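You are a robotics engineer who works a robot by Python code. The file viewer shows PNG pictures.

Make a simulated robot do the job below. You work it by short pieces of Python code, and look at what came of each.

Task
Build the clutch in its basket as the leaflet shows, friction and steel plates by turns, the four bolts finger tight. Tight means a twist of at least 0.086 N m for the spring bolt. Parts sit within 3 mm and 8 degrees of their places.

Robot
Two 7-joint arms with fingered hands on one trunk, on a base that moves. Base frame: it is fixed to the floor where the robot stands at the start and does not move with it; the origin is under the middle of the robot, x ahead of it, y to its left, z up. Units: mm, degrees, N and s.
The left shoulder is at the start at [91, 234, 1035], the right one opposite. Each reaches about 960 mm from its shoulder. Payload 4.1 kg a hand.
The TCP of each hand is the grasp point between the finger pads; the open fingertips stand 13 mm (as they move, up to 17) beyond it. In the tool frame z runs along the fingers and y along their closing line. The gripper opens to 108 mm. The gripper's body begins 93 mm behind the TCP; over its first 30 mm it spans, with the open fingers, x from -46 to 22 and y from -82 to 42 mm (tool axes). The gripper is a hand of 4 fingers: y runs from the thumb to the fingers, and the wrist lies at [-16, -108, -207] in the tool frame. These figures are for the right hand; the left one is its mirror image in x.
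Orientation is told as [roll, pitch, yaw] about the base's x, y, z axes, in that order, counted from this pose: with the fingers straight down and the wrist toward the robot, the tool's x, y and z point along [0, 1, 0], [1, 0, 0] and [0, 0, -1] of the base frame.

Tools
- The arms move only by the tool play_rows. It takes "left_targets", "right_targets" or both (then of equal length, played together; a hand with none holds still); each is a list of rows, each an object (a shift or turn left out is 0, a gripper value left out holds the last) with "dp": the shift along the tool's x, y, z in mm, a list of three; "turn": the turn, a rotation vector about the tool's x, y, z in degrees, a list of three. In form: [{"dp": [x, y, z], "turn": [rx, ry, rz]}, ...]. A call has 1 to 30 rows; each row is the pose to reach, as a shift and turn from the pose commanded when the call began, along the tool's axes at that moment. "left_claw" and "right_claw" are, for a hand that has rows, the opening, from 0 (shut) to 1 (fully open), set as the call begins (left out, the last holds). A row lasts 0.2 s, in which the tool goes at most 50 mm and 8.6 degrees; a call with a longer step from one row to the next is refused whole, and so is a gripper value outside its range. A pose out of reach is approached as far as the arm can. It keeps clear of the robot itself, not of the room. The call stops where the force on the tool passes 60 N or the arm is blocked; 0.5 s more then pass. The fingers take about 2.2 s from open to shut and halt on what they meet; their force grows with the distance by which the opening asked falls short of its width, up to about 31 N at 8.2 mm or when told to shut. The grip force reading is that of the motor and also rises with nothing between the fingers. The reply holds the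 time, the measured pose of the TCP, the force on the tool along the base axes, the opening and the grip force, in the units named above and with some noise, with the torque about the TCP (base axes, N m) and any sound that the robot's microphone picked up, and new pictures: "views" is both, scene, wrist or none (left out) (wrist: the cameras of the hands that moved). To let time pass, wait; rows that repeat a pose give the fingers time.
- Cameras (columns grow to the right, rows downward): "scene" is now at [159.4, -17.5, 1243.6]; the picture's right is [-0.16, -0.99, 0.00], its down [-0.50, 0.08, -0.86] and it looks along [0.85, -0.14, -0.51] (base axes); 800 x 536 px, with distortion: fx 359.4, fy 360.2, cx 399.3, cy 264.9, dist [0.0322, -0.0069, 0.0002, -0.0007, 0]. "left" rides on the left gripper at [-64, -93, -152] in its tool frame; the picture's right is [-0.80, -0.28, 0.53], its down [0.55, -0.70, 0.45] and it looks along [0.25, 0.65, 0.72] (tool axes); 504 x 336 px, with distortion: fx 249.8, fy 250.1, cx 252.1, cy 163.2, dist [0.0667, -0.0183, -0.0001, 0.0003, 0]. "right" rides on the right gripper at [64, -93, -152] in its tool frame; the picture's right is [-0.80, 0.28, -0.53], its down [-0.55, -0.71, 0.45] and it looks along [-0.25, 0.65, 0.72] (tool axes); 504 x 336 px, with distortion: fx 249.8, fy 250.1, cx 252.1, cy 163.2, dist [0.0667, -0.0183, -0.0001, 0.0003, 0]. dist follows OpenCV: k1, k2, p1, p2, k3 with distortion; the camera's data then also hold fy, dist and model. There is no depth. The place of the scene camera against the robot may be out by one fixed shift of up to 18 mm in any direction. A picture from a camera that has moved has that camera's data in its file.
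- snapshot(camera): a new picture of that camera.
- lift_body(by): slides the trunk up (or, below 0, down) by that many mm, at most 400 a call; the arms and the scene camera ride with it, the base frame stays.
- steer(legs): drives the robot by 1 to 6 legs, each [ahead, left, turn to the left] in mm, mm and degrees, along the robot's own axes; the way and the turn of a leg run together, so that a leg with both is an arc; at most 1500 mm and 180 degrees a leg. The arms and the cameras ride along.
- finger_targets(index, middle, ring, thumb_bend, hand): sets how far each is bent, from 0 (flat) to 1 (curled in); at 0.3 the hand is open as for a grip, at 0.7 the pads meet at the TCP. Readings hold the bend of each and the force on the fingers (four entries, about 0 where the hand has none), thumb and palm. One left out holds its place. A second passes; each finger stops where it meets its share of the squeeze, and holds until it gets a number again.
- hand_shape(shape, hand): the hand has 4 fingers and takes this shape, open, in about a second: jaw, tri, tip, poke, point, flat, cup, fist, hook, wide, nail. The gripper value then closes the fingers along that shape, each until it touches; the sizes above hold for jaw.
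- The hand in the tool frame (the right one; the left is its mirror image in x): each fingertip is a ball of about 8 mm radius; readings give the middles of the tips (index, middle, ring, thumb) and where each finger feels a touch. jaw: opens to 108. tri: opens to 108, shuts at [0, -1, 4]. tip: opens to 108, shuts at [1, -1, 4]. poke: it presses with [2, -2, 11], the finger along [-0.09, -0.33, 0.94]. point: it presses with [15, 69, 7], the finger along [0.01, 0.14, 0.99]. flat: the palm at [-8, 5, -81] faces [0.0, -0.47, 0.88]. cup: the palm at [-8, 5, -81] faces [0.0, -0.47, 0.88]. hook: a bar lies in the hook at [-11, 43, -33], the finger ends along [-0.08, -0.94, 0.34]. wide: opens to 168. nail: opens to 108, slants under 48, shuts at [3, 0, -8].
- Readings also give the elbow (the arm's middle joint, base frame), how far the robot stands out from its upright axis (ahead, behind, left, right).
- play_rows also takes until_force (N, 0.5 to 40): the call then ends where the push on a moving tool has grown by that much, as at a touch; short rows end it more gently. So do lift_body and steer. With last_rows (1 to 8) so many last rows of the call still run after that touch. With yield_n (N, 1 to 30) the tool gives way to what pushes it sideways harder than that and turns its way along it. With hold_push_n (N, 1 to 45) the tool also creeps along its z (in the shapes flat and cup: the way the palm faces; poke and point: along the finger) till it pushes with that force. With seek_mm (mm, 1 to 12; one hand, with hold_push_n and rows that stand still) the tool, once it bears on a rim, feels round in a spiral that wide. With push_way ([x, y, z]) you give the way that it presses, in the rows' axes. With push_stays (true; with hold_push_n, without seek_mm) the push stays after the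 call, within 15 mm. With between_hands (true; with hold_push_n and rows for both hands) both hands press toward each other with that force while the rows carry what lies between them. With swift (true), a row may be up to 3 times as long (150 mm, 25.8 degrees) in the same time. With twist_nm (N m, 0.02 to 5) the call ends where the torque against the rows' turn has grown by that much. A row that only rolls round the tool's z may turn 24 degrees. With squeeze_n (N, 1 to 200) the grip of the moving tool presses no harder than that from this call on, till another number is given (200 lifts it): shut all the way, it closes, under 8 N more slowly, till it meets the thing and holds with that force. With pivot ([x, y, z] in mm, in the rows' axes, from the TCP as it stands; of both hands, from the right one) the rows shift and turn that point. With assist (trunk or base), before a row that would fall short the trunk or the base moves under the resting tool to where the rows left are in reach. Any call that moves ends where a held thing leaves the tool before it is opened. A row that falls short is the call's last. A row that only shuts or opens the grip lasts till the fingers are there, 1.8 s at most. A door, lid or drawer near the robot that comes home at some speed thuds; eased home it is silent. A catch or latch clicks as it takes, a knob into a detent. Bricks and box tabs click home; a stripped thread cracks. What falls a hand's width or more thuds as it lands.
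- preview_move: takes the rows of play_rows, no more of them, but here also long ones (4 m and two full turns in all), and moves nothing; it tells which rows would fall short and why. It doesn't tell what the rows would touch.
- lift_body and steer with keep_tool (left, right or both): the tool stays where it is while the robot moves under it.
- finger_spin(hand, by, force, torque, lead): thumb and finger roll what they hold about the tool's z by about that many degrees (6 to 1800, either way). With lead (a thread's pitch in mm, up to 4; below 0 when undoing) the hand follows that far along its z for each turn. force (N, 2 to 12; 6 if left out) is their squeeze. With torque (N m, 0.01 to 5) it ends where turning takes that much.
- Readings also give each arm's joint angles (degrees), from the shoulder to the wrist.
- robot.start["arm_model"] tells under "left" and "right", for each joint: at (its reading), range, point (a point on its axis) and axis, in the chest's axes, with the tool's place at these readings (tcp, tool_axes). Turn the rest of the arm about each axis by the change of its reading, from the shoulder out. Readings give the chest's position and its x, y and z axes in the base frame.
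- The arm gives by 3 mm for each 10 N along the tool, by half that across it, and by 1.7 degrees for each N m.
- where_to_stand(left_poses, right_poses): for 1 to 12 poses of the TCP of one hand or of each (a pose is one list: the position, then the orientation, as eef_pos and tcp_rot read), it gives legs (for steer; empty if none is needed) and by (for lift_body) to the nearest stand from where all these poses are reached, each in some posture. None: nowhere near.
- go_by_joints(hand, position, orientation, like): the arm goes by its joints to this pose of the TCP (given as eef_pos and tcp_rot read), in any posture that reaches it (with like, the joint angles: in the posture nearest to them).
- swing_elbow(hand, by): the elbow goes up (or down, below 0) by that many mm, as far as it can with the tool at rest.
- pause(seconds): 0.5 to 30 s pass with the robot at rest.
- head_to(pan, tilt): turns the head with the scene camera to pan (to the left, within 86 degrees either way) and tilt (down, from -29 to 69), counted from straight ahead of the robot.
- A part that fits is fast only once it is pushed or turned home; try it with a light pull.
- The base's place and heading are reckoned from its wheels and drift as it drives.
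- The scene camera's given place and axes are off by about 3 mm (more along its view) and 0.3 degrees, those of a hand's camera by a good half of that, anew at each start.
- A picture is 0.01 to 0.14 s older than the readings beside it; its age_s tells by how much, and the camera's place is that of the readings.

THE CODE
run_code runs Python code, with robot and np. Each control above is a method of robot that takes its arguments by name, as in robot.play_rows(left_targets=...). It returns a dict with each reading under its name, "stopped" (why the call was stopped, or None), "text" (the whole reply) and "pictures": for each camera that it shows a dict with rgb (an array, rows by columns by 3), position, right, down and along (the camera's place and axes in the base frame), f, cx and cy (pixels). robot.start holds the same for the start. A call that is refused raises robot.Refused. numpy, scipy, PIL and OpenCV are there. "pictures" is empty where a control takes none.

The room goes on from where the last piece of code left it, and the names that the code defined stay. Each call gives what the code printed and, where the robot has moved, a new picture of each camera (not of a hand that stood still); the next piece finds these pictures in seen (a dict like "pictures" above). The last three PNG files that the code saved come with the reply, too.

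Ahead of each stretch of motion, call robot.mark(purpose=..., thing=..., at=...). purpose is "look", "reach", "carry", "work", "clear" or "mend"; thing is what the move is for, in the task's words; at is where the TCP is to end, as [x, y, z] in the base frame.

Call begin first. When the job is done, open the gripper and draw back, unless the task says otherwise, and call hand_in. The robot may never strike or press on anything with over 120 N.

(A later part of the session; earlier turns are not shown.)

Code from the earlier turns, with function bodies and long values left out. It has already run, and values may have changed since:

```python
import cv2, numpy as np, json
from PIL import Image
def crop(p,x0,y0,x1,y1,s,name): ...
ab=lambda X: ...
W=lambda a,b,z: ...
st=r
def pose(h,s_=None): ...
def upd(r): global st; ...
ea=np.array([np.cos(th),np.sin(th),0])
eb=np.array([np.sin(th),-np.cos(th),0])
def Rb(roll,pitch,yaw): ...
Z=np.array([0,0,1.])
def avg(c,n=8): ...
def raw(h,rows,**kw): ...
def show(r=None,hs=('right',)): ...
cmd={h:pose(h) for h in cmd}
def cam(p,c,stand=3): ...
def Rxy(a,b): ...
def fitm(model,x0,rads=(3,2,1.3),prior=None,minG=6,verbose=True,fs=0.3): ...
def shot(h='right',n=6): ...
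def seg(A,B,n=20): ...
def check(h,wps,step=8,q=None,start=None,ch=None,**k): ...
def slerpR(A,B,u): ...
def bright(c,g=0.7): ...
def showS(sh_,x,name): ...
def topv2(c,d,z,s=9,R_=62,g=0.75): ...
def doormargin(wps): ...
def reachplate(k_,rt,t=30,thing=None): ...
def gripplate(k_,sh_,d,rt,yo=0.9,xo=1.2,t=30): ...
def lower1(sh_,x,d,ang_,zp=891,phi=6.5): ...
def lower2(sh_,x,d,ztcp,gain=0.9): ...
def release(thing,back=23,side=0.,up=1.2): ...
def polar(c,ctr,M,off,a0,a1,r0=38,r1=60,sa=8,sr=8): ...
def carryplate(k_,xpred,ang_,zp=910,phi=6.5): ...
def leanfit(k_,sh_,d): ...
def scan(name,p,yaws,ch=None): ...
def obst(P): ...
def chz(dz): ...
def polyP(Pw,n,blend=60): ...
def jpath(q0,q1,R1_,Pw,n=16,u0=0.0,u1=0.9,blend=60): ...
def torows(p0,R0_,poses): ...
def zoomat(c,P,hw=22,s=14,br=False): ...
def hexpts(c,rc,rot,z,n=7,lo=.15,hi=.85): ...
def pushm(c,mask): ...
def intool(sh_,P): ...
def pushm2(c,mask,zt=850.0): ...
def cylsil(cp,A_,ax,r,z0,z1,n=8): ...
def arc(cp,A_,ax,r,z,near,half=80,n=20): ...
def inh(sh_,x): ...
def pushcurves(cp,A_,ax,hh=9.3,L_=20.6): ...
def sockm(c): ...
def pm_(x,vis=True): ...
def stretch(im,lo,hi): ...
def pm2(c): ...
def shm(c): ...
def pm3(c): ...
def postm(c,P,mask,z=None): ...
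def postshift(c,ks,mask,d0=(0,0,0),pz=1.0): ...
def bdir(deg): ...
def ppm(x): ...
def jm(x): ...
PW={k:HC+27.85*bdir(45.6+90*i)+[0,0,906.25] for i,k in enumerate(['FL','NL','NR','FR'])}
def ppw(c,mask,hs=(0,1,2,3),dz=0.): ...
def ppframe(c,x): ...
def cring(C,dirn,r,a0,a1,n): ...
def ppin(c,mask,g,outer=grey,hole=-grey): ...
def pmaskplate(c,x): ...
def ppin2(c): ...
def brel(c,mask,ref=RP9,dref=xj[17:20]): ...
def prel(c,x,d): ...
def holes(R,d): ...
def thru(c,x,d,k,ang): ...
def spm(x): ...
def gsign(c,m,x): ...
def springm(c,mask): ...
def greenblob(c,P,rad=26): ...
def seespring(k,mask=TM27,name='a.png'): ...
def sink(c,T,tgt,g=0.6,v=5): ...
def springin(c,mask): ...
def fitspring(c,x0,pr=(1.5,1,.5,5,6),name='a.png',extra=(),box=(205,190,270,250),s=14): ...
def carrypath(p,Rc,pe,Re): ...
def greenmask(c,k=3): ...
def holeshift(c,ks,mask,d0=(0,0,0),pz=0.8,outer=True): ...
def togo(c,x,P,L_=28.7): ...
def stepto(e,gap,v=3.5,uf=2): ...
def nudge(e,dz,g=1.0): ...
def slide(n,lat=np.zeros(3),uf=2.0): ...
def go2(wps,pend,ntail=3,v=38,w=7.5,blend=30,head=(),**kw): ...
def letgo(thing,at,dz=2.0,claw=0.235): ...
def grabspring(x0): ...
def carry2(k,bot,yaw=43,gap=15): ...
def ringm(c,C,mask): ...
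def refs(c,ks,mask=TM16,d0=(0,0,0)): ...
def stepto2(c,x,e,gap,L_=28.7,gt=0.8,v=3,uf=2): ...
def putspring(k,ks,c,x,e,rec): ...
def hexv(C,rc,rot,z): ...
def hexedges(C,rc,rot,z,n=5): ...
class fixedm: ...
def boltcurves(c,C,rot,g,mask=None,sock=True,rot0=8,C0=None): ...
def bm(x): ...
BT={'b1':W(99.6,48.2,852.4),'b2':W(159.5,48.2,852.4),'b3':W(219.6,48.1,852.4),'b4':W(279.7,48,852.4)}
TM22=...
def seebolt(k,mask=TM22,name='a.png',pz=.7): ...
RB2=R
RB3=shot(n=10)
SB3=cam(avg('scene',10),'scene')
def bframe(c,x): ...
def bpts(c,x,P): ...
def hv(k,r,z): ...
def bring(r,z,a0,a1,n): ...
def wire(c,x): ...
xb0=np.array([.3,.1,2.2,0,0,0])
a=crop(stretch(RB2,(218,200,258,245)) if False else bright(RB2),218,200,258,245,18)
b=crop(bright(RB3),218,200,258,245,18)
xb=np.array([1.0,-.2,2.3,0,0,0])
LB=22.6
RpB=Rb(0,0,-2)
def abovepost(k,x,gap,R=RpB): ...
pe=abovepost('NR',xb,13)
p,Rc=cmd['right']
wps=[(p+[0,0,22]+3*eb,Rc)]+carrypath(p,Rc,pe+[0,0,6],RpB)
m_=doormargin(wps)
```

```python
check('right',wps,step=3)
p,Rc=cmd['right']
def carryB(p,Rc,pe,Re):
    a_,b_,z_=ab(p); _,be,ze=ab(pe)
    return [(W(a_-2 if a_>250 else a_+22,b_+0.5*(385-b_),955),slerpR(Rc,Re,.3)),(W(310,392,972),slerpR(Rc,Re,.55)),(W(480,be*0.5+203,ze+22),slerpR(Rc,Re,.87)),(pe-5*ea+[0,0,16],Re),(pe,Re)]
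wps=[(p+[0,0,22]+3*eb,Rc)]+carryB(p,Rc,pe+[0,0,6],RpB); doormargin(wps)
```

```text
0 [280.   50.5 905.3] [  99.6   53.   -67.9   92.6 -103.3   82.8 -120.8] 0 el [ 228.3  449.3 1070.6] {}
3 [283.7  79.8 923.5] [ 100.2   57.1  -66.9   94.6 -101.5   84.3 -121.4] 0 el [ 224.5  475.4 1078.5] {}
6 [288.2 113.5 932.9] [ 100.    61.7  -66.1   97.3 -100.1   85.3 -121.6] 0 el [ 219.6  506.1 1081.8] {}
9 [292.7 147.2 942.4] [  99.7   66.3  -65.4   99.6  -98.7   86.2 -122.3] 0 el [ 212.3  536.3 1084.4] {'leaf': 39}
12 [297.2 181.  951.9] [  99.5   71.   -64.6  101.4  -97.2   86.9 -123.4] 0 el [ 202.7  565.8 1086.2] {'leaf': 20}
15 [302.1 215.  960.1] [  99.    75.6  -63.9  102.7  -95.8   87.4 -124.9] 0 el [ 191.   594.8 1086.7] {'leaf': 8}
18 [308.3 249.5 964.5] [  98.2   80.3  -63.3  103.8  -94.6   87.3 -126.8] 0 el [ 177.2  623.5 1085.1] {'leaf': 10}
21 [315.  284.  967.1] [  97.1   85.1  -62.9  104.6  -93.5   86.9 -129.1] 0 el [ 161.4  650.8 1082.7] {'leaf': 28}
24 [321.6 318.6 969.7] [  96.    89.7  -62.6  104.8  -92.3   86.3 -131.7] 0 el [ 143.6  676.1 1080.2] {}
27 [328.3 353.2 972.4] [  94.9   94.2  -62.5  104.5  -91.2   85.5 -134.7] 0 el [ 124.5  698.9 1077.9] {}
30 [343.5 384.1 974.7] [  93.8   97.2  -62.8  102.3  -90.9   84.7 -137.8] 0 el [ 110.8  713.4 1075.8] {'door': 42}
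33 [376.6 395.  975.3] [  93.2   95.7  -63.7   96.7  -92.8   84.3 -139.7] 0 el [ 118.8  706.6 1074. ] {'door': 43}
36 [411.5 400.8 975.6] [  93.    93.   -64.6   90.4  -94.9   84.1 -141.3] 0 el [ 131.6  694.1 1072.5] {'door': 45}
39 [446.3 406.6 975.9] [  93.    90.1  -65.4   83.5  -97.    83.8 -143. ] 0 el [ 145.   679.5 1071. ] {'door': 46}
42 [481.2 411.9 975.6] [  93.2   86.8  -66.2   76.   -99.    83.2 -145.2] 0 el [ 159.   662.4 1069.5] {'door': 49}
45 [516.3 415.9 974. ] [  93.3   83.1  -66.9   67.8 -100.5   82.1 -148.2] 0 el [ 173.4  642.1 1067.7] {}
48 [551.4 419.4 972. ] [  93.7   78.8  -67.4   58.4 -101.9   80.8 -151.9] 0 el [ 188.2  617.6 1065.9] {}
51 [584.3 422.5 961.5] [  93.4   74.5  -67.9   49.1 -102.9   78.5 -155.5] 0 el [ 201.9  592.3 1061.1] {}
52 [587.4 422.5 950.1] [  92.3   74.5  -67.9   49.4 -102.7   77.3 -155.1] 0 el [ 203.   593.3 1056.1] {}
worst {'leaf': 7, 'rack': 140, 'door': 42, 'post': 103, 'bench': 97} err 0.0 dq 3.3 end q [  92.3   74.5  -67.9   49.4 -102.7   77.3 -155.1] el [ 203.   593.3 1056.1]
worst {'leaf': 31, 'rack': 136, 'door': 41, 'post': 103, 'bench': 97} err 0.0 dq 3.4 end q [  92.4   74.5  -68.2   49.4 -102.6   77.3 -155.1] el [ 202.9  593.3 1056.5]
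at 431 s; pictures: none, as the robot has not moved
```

```python
go2(wps,pe,ntail=3); show()
RB4=shot(n=10); dd,m=refs(RB4,['FL','NL','FR'],mask=TM22)
overlay(bright(RB4),wire(RB4,xb)[2:]+[circ(PW[k]+dd,3.0,24) for k in PW],box=(160,170,290,290),s=8,name='a.png')
crop(bright(RB4),195,195,260,260,15,name='b.png');
```

```text
t 436.3 stopped None base [296.1, -261.2, 52.0] chest z 924.6
  right [1183.7, -14.5, 943.8] [-0.1, 0.2, 21.9] ab [586.5 421.4 943.8] F [-0.4, 0.0, -0.2] Fm None M [0.02, -0.02, 0.03] w 7.7 6.5 ff [6.2, 0.0, 0.1, 0.0, 6.3, 0.1]
    tips [[0.9, 10.6, 3.3], [-8.6, -1.7, -64.1], [-27.0, -4.1, -70.9], [0.7, -12.1, 3.0]] touch [[1.3, 6.0, 4.6], None, None, [0.4, -5.9, 2.9]] q [91.4, 74.9, -67.3, 51.1, -103.2, 77.3, -153.9] el [ 204.9  597.  1052.8]
  ["right joints allow a turn about the tool's z of: [70.0, -10.0]"]
fit [-0.42, -0.21, -0.61] sd [0.16, 0.09, 0.32] n [24, 24, 24, 30, 33] med 0.2
at 436 s; pictures: scene, right, a.png, b.png
```

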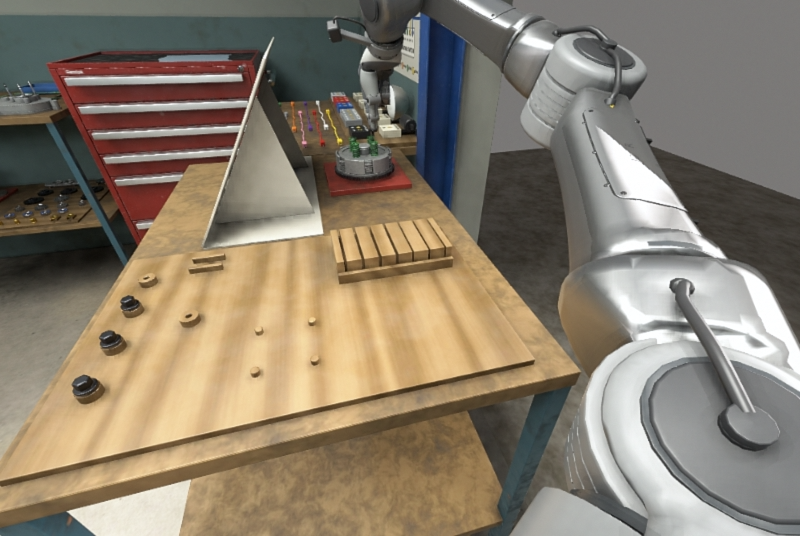

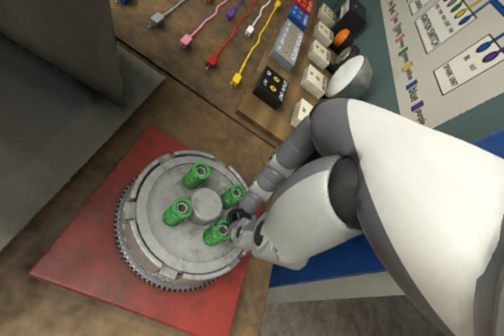

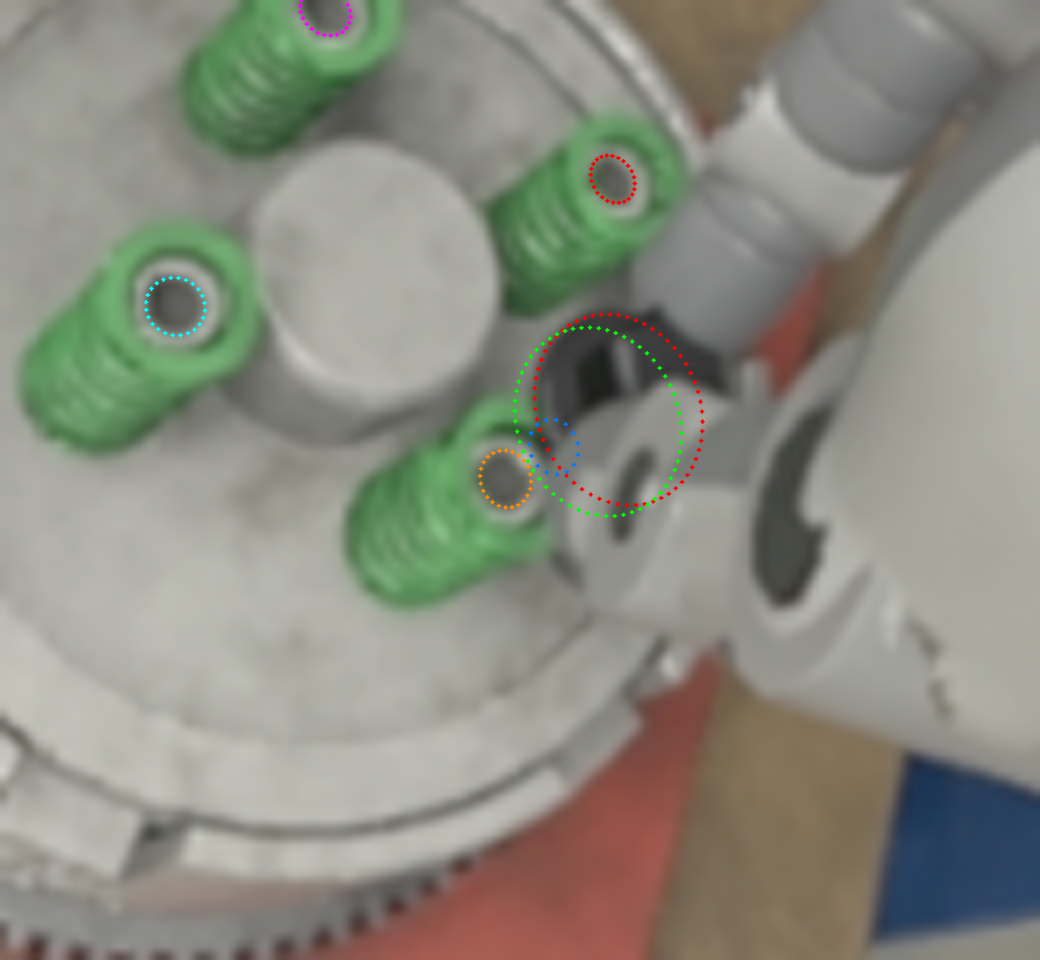

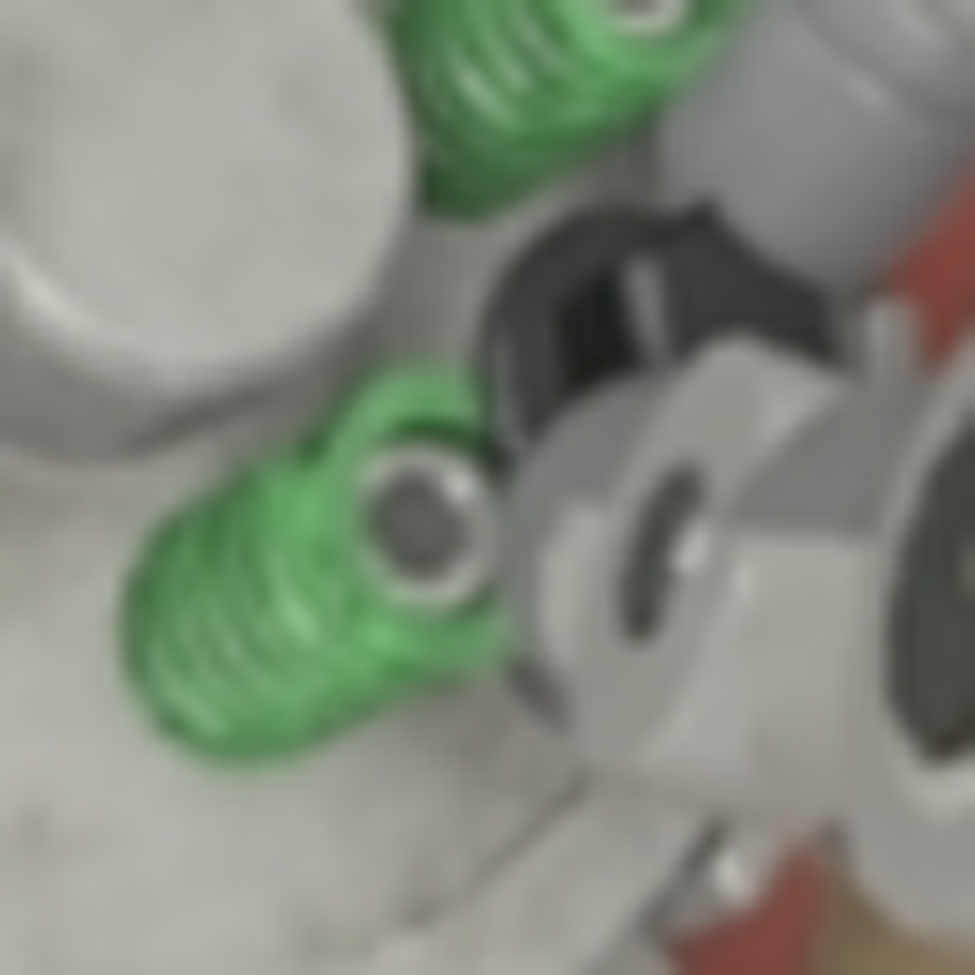

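```python
def bmodel(c,x,full=True):
    o=[]
    u=np.linspace(.2,.8,5)[:,None]
    E=lambda k,r,z,u=u: bpts(c,x,hv(k,r,z)*(1-u)+hv(k+1,r,z)*u)
    o.append((c,bpts(c,x,bring(9.3,9.1,-8,42,10)),None,None))       # flange outline far/top
    o.append((c,bpts(c,x,bring(9.3,10.4,-68,-22,10)),None,None))    # flange outline near/left
    o.append((c,E(-1,6.6,8.7,np.linspace(.4,.9,5)[:,None]),None,None))  # foot of the dark face
    o.append((c,bpts(c,x,seg(hv(0,6.5,2),hv(0,6.5,7),5)),None,None))    # upper edge of dark face
    o.append((c,E(2,6.4,.2,np.linspace(.15,.6,5)[:,None]),None,None))  # far top edge
    o.append((c,E(-1,6.7,.9,np.linspace(.3,.9,5)[:,None]),None,None))  # dark face / highlight
    return o
ims=[];X_=[]
for c in (RB2,RB3,RB4):
    x=fitm(lambda y:bmodel(c,y),[.7,0,2.3,0,0,0],rads=(1.3,1.0,.8),minG=4,prior=[3,3,.3,.4,.4,2]); X_.append(x)
    ims.append(overlay(bright(c),[q[1] for q in bmodel(c,x)]+[wire(c,x)[4]],box=(220,200,256,236),s=13))
Image.fromarray(np.hstack(ims)).save('a.png')
ims=[];X2=[]
for c in (RB2,RB3,RB4):
    x=fitm(lambda y:bmodel(c,y),[.7,0,2.3,0,0,0],rads=(1.3,1.0,.8),minG=4,prior=[3,3,.3,8,8,8]); X2.append(x)
    A_,ax=inh(c,x); print('tip in tool',intool(c,A_+ax*LB))
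```

```text
fit [0.52, 1.27, 2.3, 0.03, -0.01, -0.43] sd [0.18, 0.28, 0.3, 0.4, 0.39, 1.83] n [9, 8, 5, 4, 5, 5] med 0.23
fit [0.9, 0.75, 2.28, 0.04, 0.04, -0.25] sd [0.18, 0.3, 0.3, 0.4, 0.4, 1.84] n [9, 8, 5, 4, 5, 5] med 0.21
fit [0.53, 1.19, 2.29, 0.03, 0.02, 0.13] sd [0.17, 0.29, 0.3, 0.4, 0.39, 1.84] n [10, 10, 5, 5, 5, 5] med 0.21
fit [0.82, 1.78, 2.3, 4.85, -1.72, -2.56] sd [0.3, 0.41, 0.3, 3.45, 2.16, 3.67] n [8, 8, 5, 4, 5, 5] med 0.09
tip in tool [ 0.1 -0.1 24.8]
fit [0.62, -0.05, 2.28, 0.4, 5.09, 2.72] sd [0.3, 0.61, 0.3, 4.49, 2.54, 4.14] n [10, 10, 5, 5, 5, 5] med 0.27
tip in tool [ 2.6 -0.2 24.8]
fit [0.73, 1.69, 2.3, 4.61, -0.52, -0.72] sd [0.33, 0.52, 0.3, 3.77, 2.37, 4.2] n [10, 9, 5, 4, 5, 5] med 0.18
tip in tool [ 0.5 -0.1 24.8]
at 436 s; pictures: a.png
```

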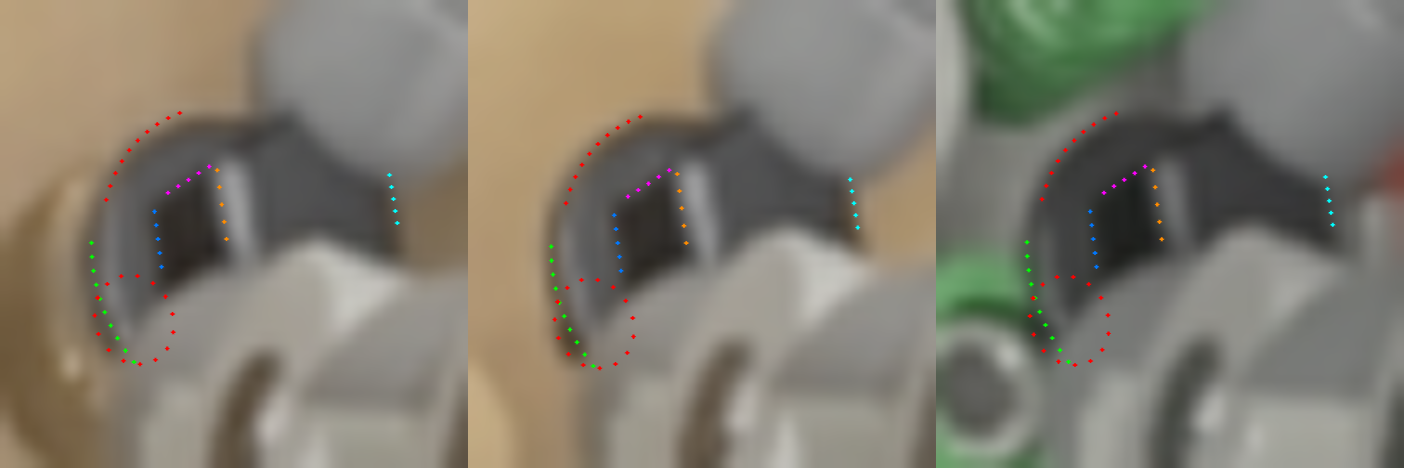

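```python
XB_BIAS=X_[0][:3]-np.array([.4,.1,2.25]); print(XB_BIAS)
def fitbolt(c,x0=(.7,1,2.3,0,0,0),free=False):
    x=fitm(lambda y:bmodel(c,y),list(x0),rads=(1.6,1.1,.8),minG=4,prior=[3,3,.3,.4,.4,2] if not free else [3,3,.3,8,8,8])
    xr=x.copy(); xr[:3]-=XB_BIAS; print('bolt',np.round(xr,2)); return xr,x
xb,xraw=fitbolt(RB4); dd,m=refs(RB4,['FL','NL','FR','NR'],mask=TM22)
e=togo(RB4,xb,PW['NR']+dd,LB); print('cmd-meas',ab(cmd['right'][0])-ab(RB4['tp']))
stepto(e*[.7,.7,1],2.8); RB5=shot(n=10); xb,xraw=fitbolt(RB5); dd,m=refs(RB5,['FL','NL','FR'],mask=TM22); e=togo(RB5,xb,PW['NR']+dd,LB)
overlay(bright(RB5),wire(RB5,xb)[4:]+[circ(PW[k]+dd,3.0,24) for k in PW],box=(195,195,260,260),s=15,name='a.png'); show()
```

```text
[0.1 1.2 0.1]
fit [0.52, 1.21, 2.3, 0.03, 0.02, 0.11] sd [0.17, 0.29, 0.3, 0.4, 0.39, 1.84] n [10, 10, 5, 5, 5, 5] med 0.21
bolt [0.4 0.  2.2 0.  0.  0.1]
fit [-0.42, -0.2, -0.74] sd [0.16, 0.08, 0.3] n [24, 24, 24, 24, 30, 33] med 0.2
to go a,b,z [  0.1   0.1 -12.7]
cmd-meas [0.7 0.7 1.1]
None [-0.5, 0.0, -1.0]
fit [0.52, 1.3, 2.3, 0.03, 0.0, 0.05] sd [0.17, 0.3, 0.3, 0.4, 0.39, 1.84] n [10, 8, 5, 5, 5, 5] med 0.25
bolt [0.4 0.1 2.2 0.  0.  0.1]
fit [-0.0, -0.07, -0.63] sd [0.16, 0.09, 0.32] n [24, 24, 24, 29, 32] med 0.2
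to go a,b,z [-0.4 -0.7 -2.9]
t 437.3 stopped None base [296.1, -261.2, 52.0] chest z 924.6
  right [1184.5, -15.2, 933.5] [-0.1, 0.2, 21.9] ab [587.  422.4 933.5] F [-0.5, 0.0, -1.0] Fm None M [-0.02, 0.01, -0.02] w 7.7 6.5 ff [6.1, 0.0, 0.0, 0.0, 6.2, 0.0]
    tips [[0.9, 10.6, 3.3], [-8.6, -1.7, -64.1], [-27.0, -4.1, -70.9], [0.7, -12.1, 3.0]] touch [[1.2, 6.4, 4.6], None, None, [0.0, -6.3, 3.5]] q [90.3, 75.3, -67.3, 52.0, -103.1, 76.4, -153.3] el [ 204.2  598.8 1049.5]
  ["right joints allow a turn about the tool's z of: [70.0, -10.0]"]
at 437 s; pictures: scene, right, a.png
```

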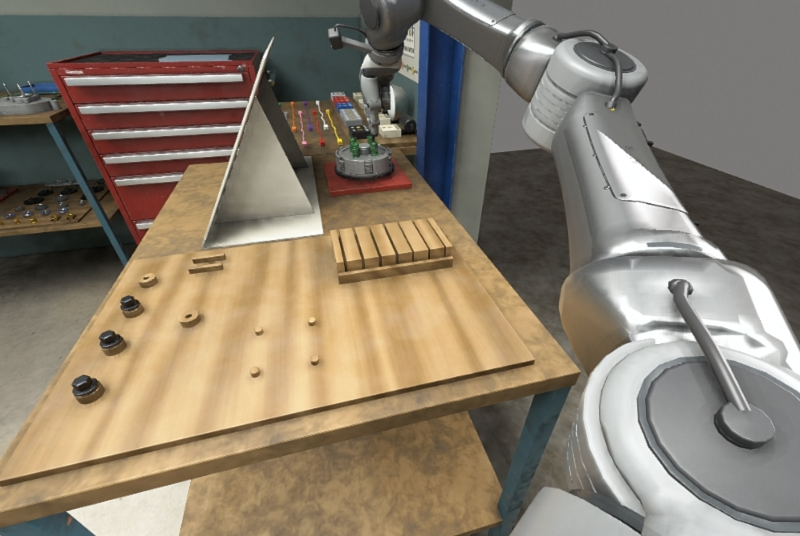

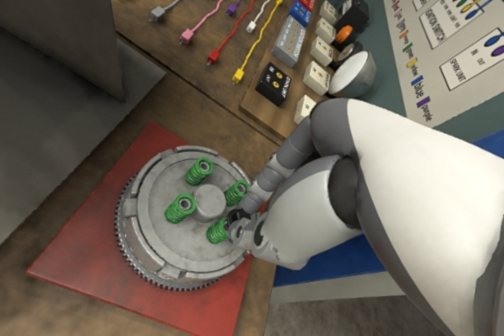

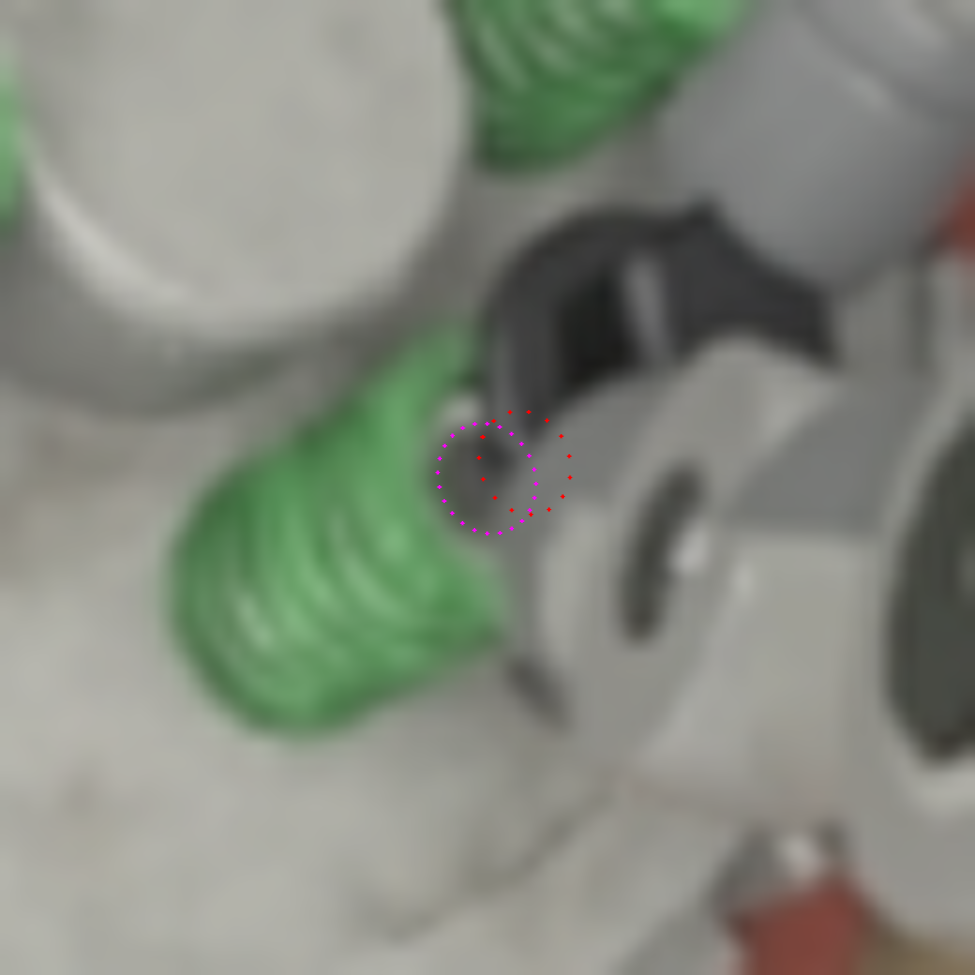

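```python
p,Rc=cmd['right']; lat=e*[1,1,0]*0.8
raw('right',[{'dp':[float(v) for v in Rc.T@(lat*f-Z*z)]} for f,z in ((1,.4),(1,1.2),(1,2.2),(1,3.3),(1,4.5),(1,5.8),(1,7.2),(1,8.6),(1,10),(1,11.5))],until_force=2.0); show()
RB6=shot(n=10); xb,xraw=fitbolt(RB6); fitbolt(RB6,free=True); dd,m=refs(RB6,['FL','NL','FR'],mask=TM22); e=togo(RB6,xb,PW['NR']+dd,LB)
overlay(bright(RB6),wire(RB6,xb)[4:]+[circ(PW[k]+dd,3.0,24) for k in PW],box=(195,195,260,260),s=15,name='a.png');
```

```text
t 439.6 stopped stopped in row 9 (right hand): the force on the tool changed by as much as was asked; the commanded pose now lies on the row's line, as far along as the tool got base [296.1, -261.2, 52.0] chest z 924.6
  right [1183.2, -15.8, 929.7] [-0.1, 0.2, 21.9] ab [585.5 422.4 929.7] F [0.0, -0.1, 0.8] Fm None M [-0.03, 0.01, 0.02] w 7.8 5.8 ff [6.5, 0.1, 0.1, 0.1, 6.5, 0.1]
    tips [[0.9, 10.6, 3.3], [-8.6, -1.7, -64.1], [-27.0, -4.1, -70.9], [0.7, -12.1, 3.0]] touch [[0.3, 6.0, 3.4], None, None, [1.9, -4.8, 2.1]] q [89.7, 75.6, -67.3, 53.0, -103.1, 76.1, -152.6] el [ 200.7  602.5 1050.3]
  ["right joints allow a turn about the tool's z of: [70.0, -10.0]", "stopped in row 9 (right hand): the force on the tool changed by as much as was asked; the commanded pose now lies on the row's line, as far along as the tool got"]
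fit [0.48, 1.47, 2.29, 0.03, 0.01, -0.02] sd [0.17, 0.29, 0.3, 0.4, 0.4, 1.84] n [10, 9, 5, 5, 5, 5] med 0.22
bolt [ 0.4  0.3  2.2  0.   0.  -0. ]
fit [0.72, 2.09, 2.29, 5.62, -1.07, -0.7] sd [0.31, 0.46, 0.3, 3.57, 2.24, 4.04] n [10, 8, 5, 4, 4, 5] med 0.12
bolt [ 0.6  0.9  2.2  5.6 -1.1 -0.7]
fit [0.04, 0.11, 0.08] sd [0.16, 0.09, 0.31] n [24, 24, 24, 28, 31] med 0.11
to go a,b,z [ 1.  -0.3  1.9]
at 440 s; pictures: scene, right, a.png
```

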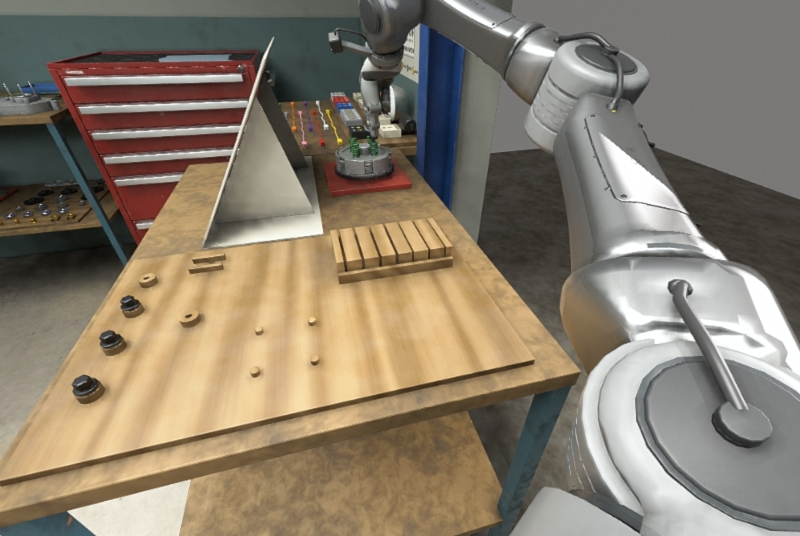

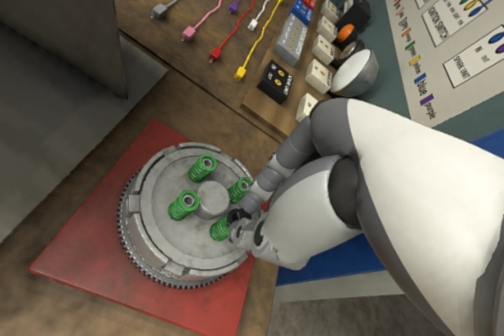

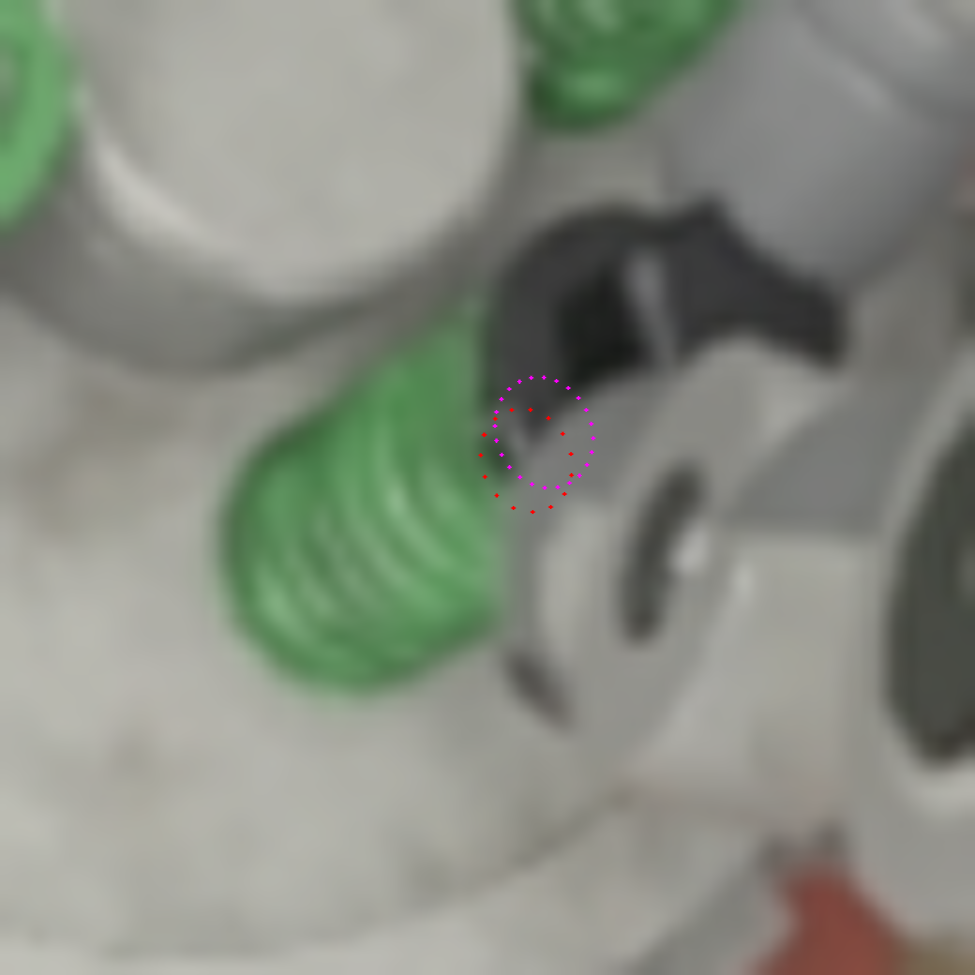

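```python
def gam(c,g=.5,hi=170):
    d=dict(c); d['rgb']=(np.clip(c['rgb']/hi,0,1)**g*255).astype(np.uint8); return d
RB6=shot(n=24)
dd6,_=refs(RB6,['FL','NL','FR'],mask=TM22); xb,_=fitbolt(RB6); e=togo(RB6,xb,PW['NR']+dd6,LB)
bx=(215,208,243,240)
Image.fromarray(np.hstack([crop(gam(RB4,.8),*bx,16),crop(gam(RB5,.8),*bx,16),crop(gam(RB6,.8),*bx,16)])).save('a.png')
P=PW['NR']+dd6
overlay(gam(RB6,.8),[circ(P,3,30),circ(P,4.8,40),circ(P+[0,0,2.3],5.3,40),circ(P+[0,0,1.5],8.3,50),wire(RB6,xb)[4]],box=bx,s=28,name='b.png')
SB6=cam(avg('scene',20),'scene'); crop(SB6,*zoomat(SB6,P,hw=20),22,name='c.png');
print(ab(cmd['right'][0]),ab(RB6['tp']))
```

```text
fit [0.05, 0.12, 0.06] sd [0.16, 0.09, 0.31] n [24, 24, 24, 28, 31] med 0.19
fit [0.51, 1.43, 2.29, 0.03, 0.02, 0.1] sd [0.17, 0.3, 0.3, 0.4, 0.4, 1.85] n [10, 10, 5, 5, 5, 5] med 0.26
bolt [0.4 0.3 2.2 0.  0.  0.1]
to go a,b,z [ 1.  -0.3  1.9]
[585.5 422.4 929.7] [586.1 422.  929.3]
at 440 s; pictures: a.png, b.png, c.png
```

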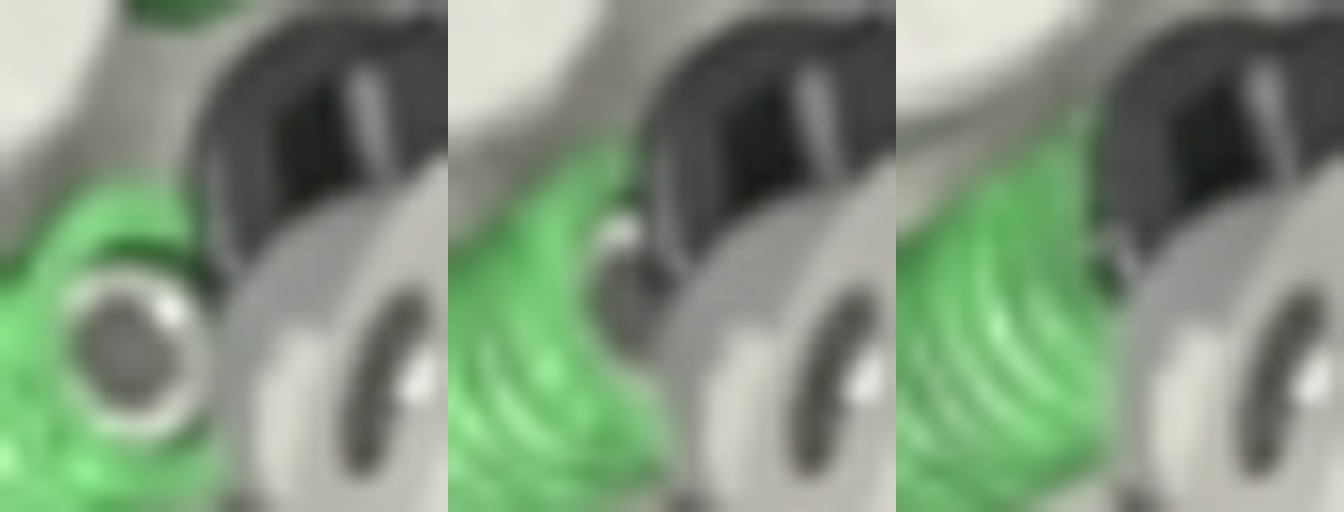

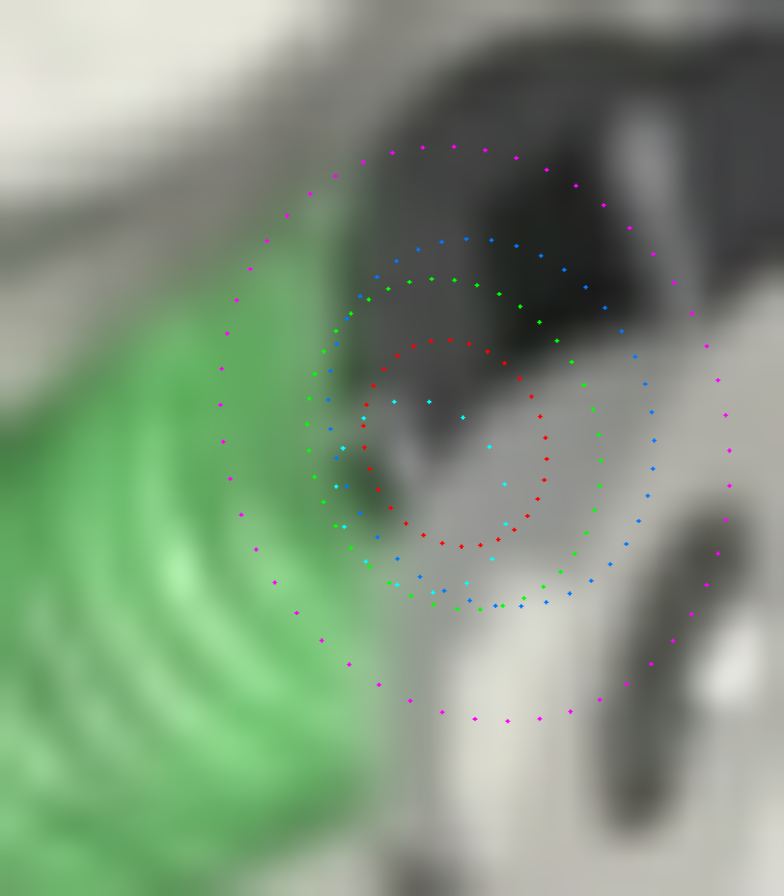

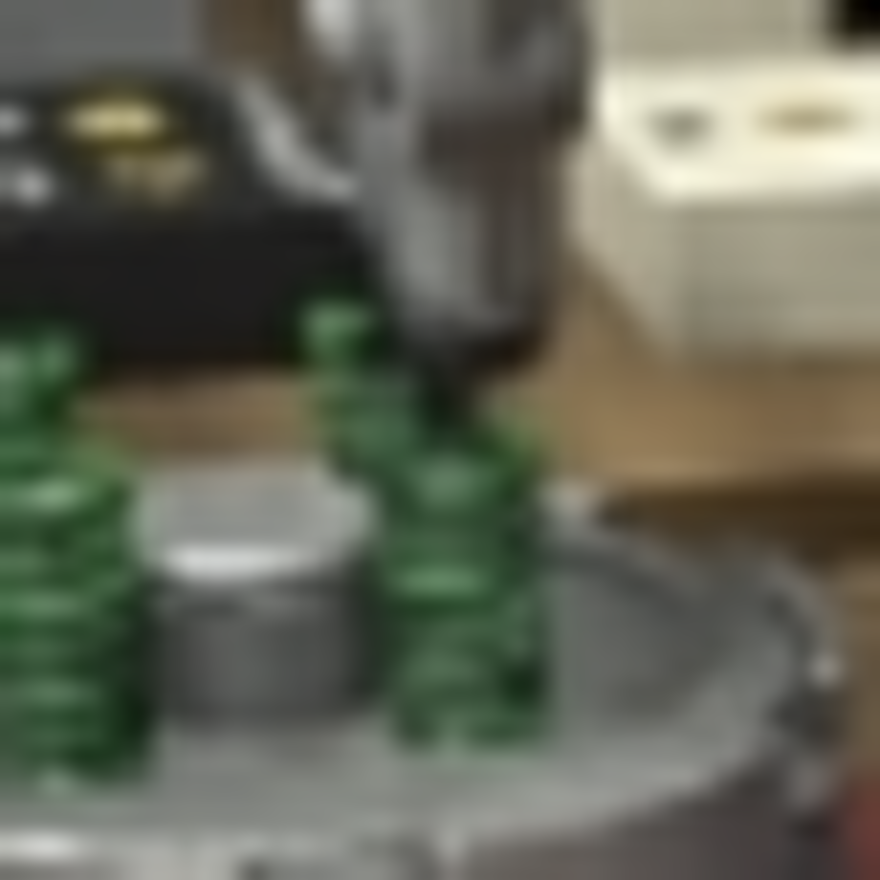

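```python
p,Rc=cmd['right']; lat=1.0*ea-0.2*eb
raw('right',[{'dp':[float(v) for v in Rc.T@(lat*f-Z*z)]} for f,z in ((.5,0),(1,0),(1,.3),(1,.9),(1,1.7),(1,2.7),(1,3.8),(1,5),(1,6.3),(1,7.6),(1,9))],until_force=2.0); show()
RB7=shot(n=16); xb,xraw=fitbolt(RB7); fitbolt(RB7,free=True); dd,m=refs(RB7,['FL','NL','FR'],mask=TM22); e=togo(RB7,xb,PW['NR']+dd,LB); print(ab(RB7['tp']))
Image.fromarray(np.hstack([crop(gam(RB6,.8),*bx,20),crop(gam(RB7,.8),*bx,20)])).save('a.png')
```

```text
t 442.1 stopped stopped in row 10 (right hand): the force on the tool changed by as much as was asked; the commanded pose now lies on the row's line, as far along as the tool got base [296.1, -261.2, 52.0] chest z 924.5
  right [1184.9, -13.9, 925.5] [-0.1, 0.1, 21.9] ab [587.9 421.3 925.5] F [-0.3, -1.1, 1.0] Fm None M [0.0, -0.04, 0.01] w 6.2 5.9 ff [4.8, 0.0, 0.0, 0.0, 5.4, 0.0]
    tips [[0.3, 10.3, 4.1], [-8.6, -1.7, -64.1], [-27.0, -4.1, -70.9], [0.6, -11.0, 3.1]] touch [[1.3, 5.9, 4.0], None, None, [0.7, -6.4, 3.0]] q [89.2, 75.5, -67.3, 53.0, -103.1, 75.6, -152.5] el [ 199.6  601.  1047. ]
  ["right joints allow a turn about the tool's z of: [70.0, -10.0]", "stopped in row 10 (right hand): the force on the tool changed by as much as was asked; the commanded pose now lies on the row's line, as far along as the tool got"]
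fit [0.08, 1.27, 2.28, 0.03, 0.03, 0.13] sd [0.18, 0.29, 0.3, 0.4, 0.4, 1.85] n [10, 8, 4, 4, 3, 5] med 0.21
bolt [-0.   0.1  2.2  0.   0.   0.1]
fit [0.01, 0.99, 2.28, 2.56, 3.05, 1.62] sd [0.31, 0.61, 0.3, 4.19, 2.64, 4.49] n [10, 10, 4, 4, 3, 5] med 0.22
bolt [-0.1 -0.2  2.2  2.6  3.   1.6]
fit [0.61, 1.35, 0.49] sd [0.16, 0.09, 0.29] n [24, 24, 24, 28, 32] med 0.19
to go a,b,z [-0.1 -0.8  6.7]
[588.4 421.3 924.9]
at 442 s; pictures: scene, right, a.png
```

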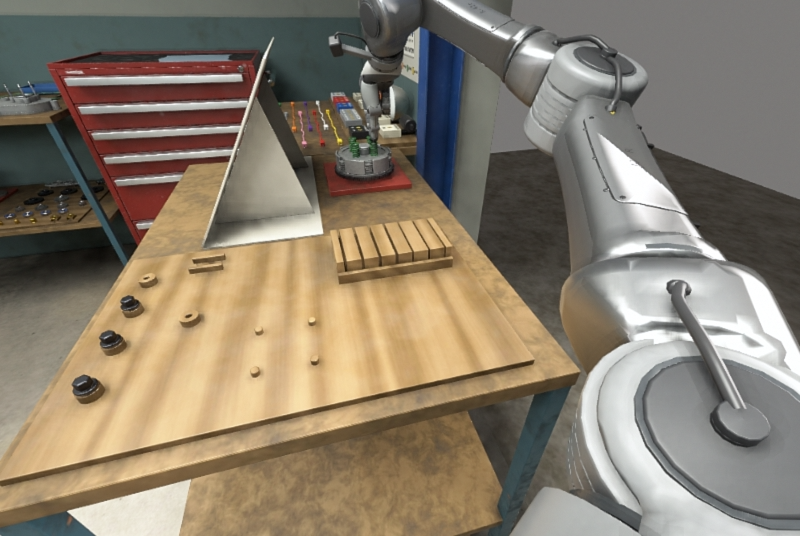

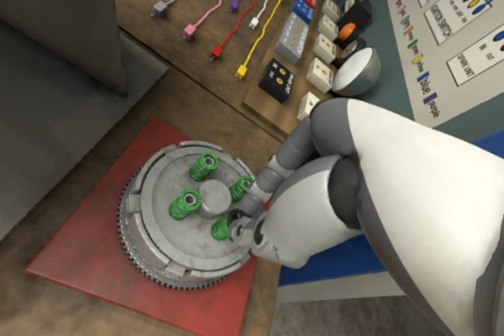

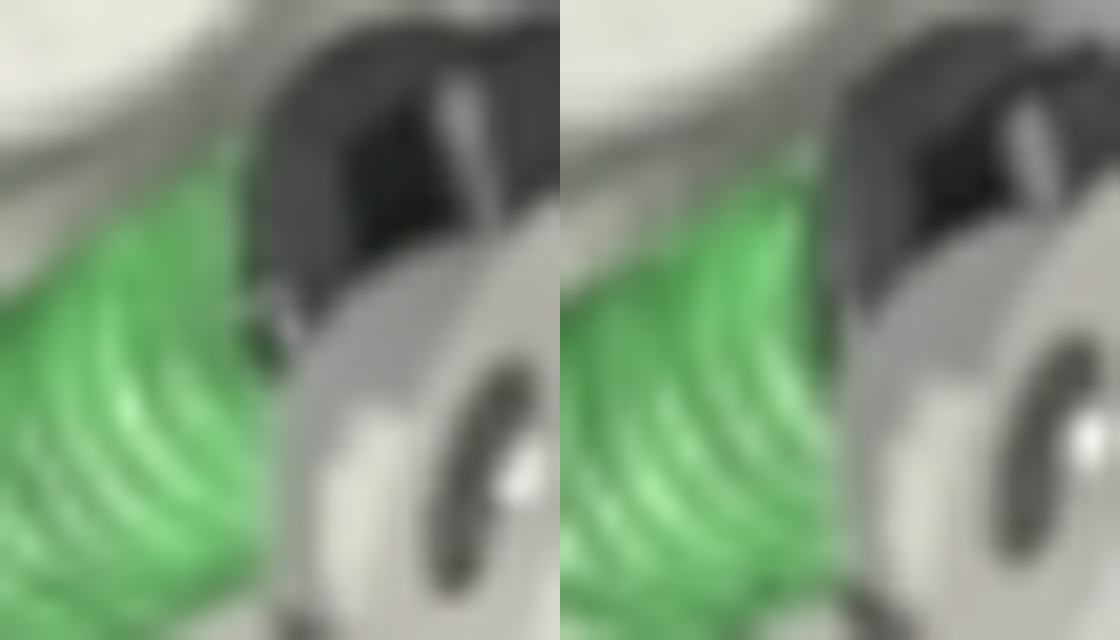

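```python
robot.mark(purpose='work',thing='spring bolt',at=[float(v) for v in pose('right')[0]-[0,0,3]])
r=upd(robot.finger_spin(hand='right',by=180,force=6,lead=1.0)); show(); cmd['right']=pose('right')
RB8=shot(n=12)
Image.fromarray(np.hstack([crop(gam(RB7,.8),205,195,260,250,12),crop(gam(RB8,.8),205,195,260,250,12)])).save('a.png'); print(ab(RB8['tp']))
```

```text
t 479.6 stopped None base [296.1, -261.2, 52.0] chest z 924.6
  right [1185.1, -12.9, 923.6] [0.2, 0.8, 1.6] ab [588.4 420.5 923.6] F [-0.4, -0.7, -0.6] Fm [-0.59, -0.32, 0.43] M [0.0, -0.03, 0.0] w 10.7 0.1 ff [0.0, 0.0, 0.0, 0.0, 0.3, 0.0]
    tips [[0.9, 13.0, 4.5], [-9.4, -3.1, -64.4], [-27.4, -5.0, -70.8], [0.2, -16.3, 4.5]] touch None q [93.6, 71.8, -72.3, 51.4, -111.1, 83.6, -131.7] el [ 211.3  575.6 1058.8]
  ['fingers rolled: 180.0', 'strokes: 6']
[588.  421.2 922.6]
at 480 s; pictures: scene, right, a.png
```

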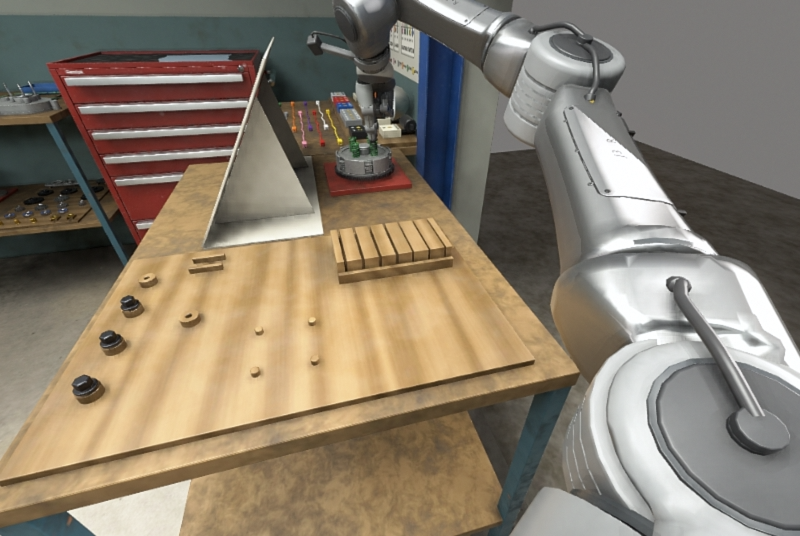

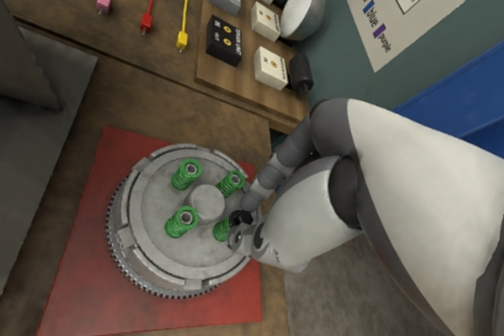

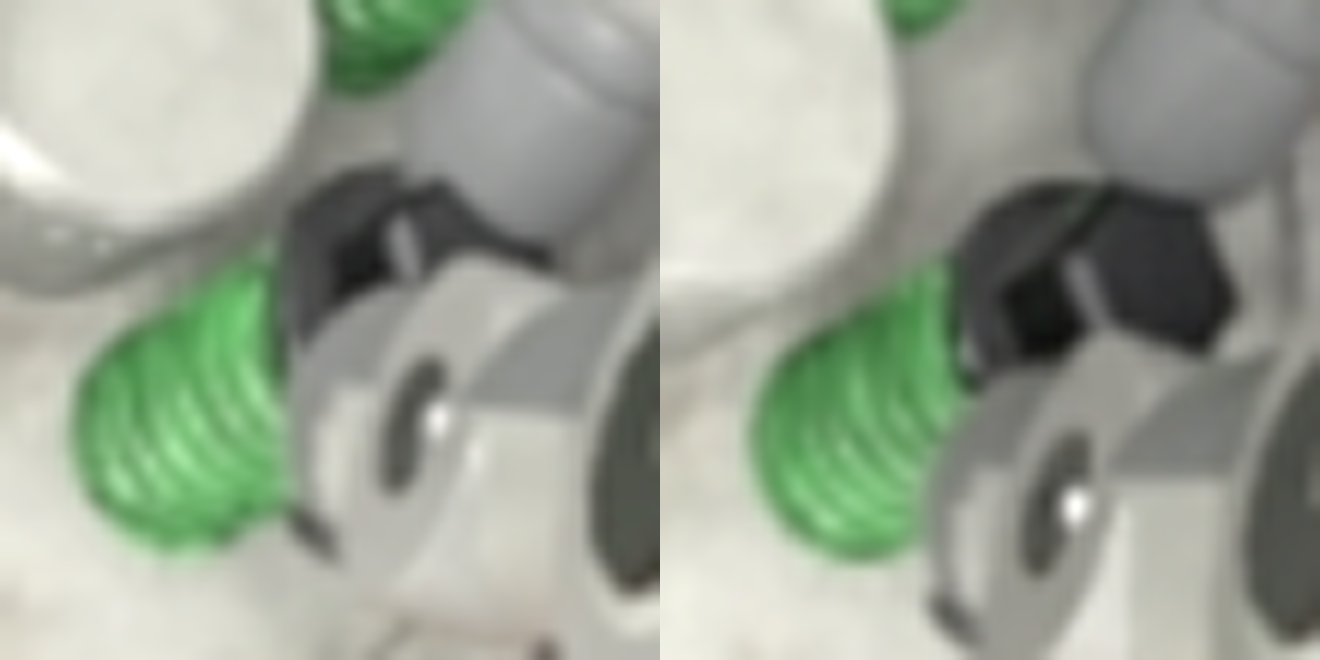

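```python
print(st['text'])
def bworld(c,C,rot):
    # in-hand style parameters for an upright bolt with top centre C and hex angle rot (tool x based)
    t=intool(c,C); ax=c['tR'].T@(-Z); return np.r_[t,np.degrees(-np.arcsin(ax[1])),np.degrees(np.arcsin(ax[0])),rot]
dd8,_=refs(RB8,['FL','NL','FR'],mask=TM22); P=PW['NR']+dd8
ims=[]
for dz in (14,15,16):
    x=bworld(RB8,P+[0,0,dz],8); ims.append(overlay(gam(RB8,.6),wire(RB8,x)[:3],box=(222,202,260,240),s=12))
Image.fromarray(np.hstack(ims)).save('a.png')
print(np.round(x,2))
```

```text
t: 479.6
left_eef_pos: [460.9, 294.8, 951.6]
left_tcp_rot: [0.2, -0.1, 37.1]
left_contact_force: [-0.1, -0.9, 0.1]
left_mean force: [-0.17, -0.01, -0.1]
left_moment: [0.01, 0.01, 0.01]
left_grip_width: 107.8
left_finger_force: 0.0
left_shape: jaw
left_bend: [0.3, 0.3, 0.3, 0.3]
left_finger forces: [0.1, 0.0, 0.1, 0.2, 0.0, 0.0]
left_fingertips: [[-9.4, 61.4, 3.9], [9.6, 61.6, 3.9], [27.8, 61.8, -0.2], [7.2, -60.6, 2.0]]
left_joint angles: [78.6, 76.3, -38.9, 133.4, 86.2, -89.4, 61.2]
left_elbow: [54.0, 315.3, 1021.9]
right_eef_pos: [1185.1, -12.9, 923.6]
right_tcp_rot: [0.2, 0.8, 1.6]
right_contact_force: [-0.4, -0.7, -0.6]
right_mean force: [-0.59, -0.32, 0.43]
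right_moment: [0.0, -0.03, 0.0]
right_grip_width: 10.7
right_finger_force: 0.1
right_shape: tip
right_bend: [0.65, 1.0, 1.0, 0.66]
right_finger forces: [0.0, 0.0, 0.0, 0.0, 0.3, 0.0]
right_fingertips: [[0.9, 13.0, 4.5], [-9.4, -3.1, -64.4], [-27.4, -5.0, -70.8], [0.2, -16.3, 4.5]]
right_joint angles: [93.6, 71.8, -72.3, 51.4, -111.1, 83.6, -131.7]
right_elbow: [903.7, -308.0, 1058.8]
trunk travel left (down, up): [-431.0, 509.0]
robot x, y, heading: [296.1, -261.2, 52.0]
stands out: [789.0, 289.0, 616.0, 608.0]
chest position: [299.4, -259.5, 924.6]
chest axes: [[0.6158, 0.7879, -0.0041], [-0.7879, 0.6158, 0.0005], [0.0029, 0.0029, 1.0]]
head pan, tilt: [-42.0, 35.0]
fingers rolled: 180.0
strokes: 6
fit [-0.39, 0.19, 0.17] sd [0.13, 0.08, 0.28] n [24, 24, 24, 30, 31] med 0.2
[-0.3 -1.   0.2 -0.7 -0.1  8. ]
at 480 s; pictures: a.png
```

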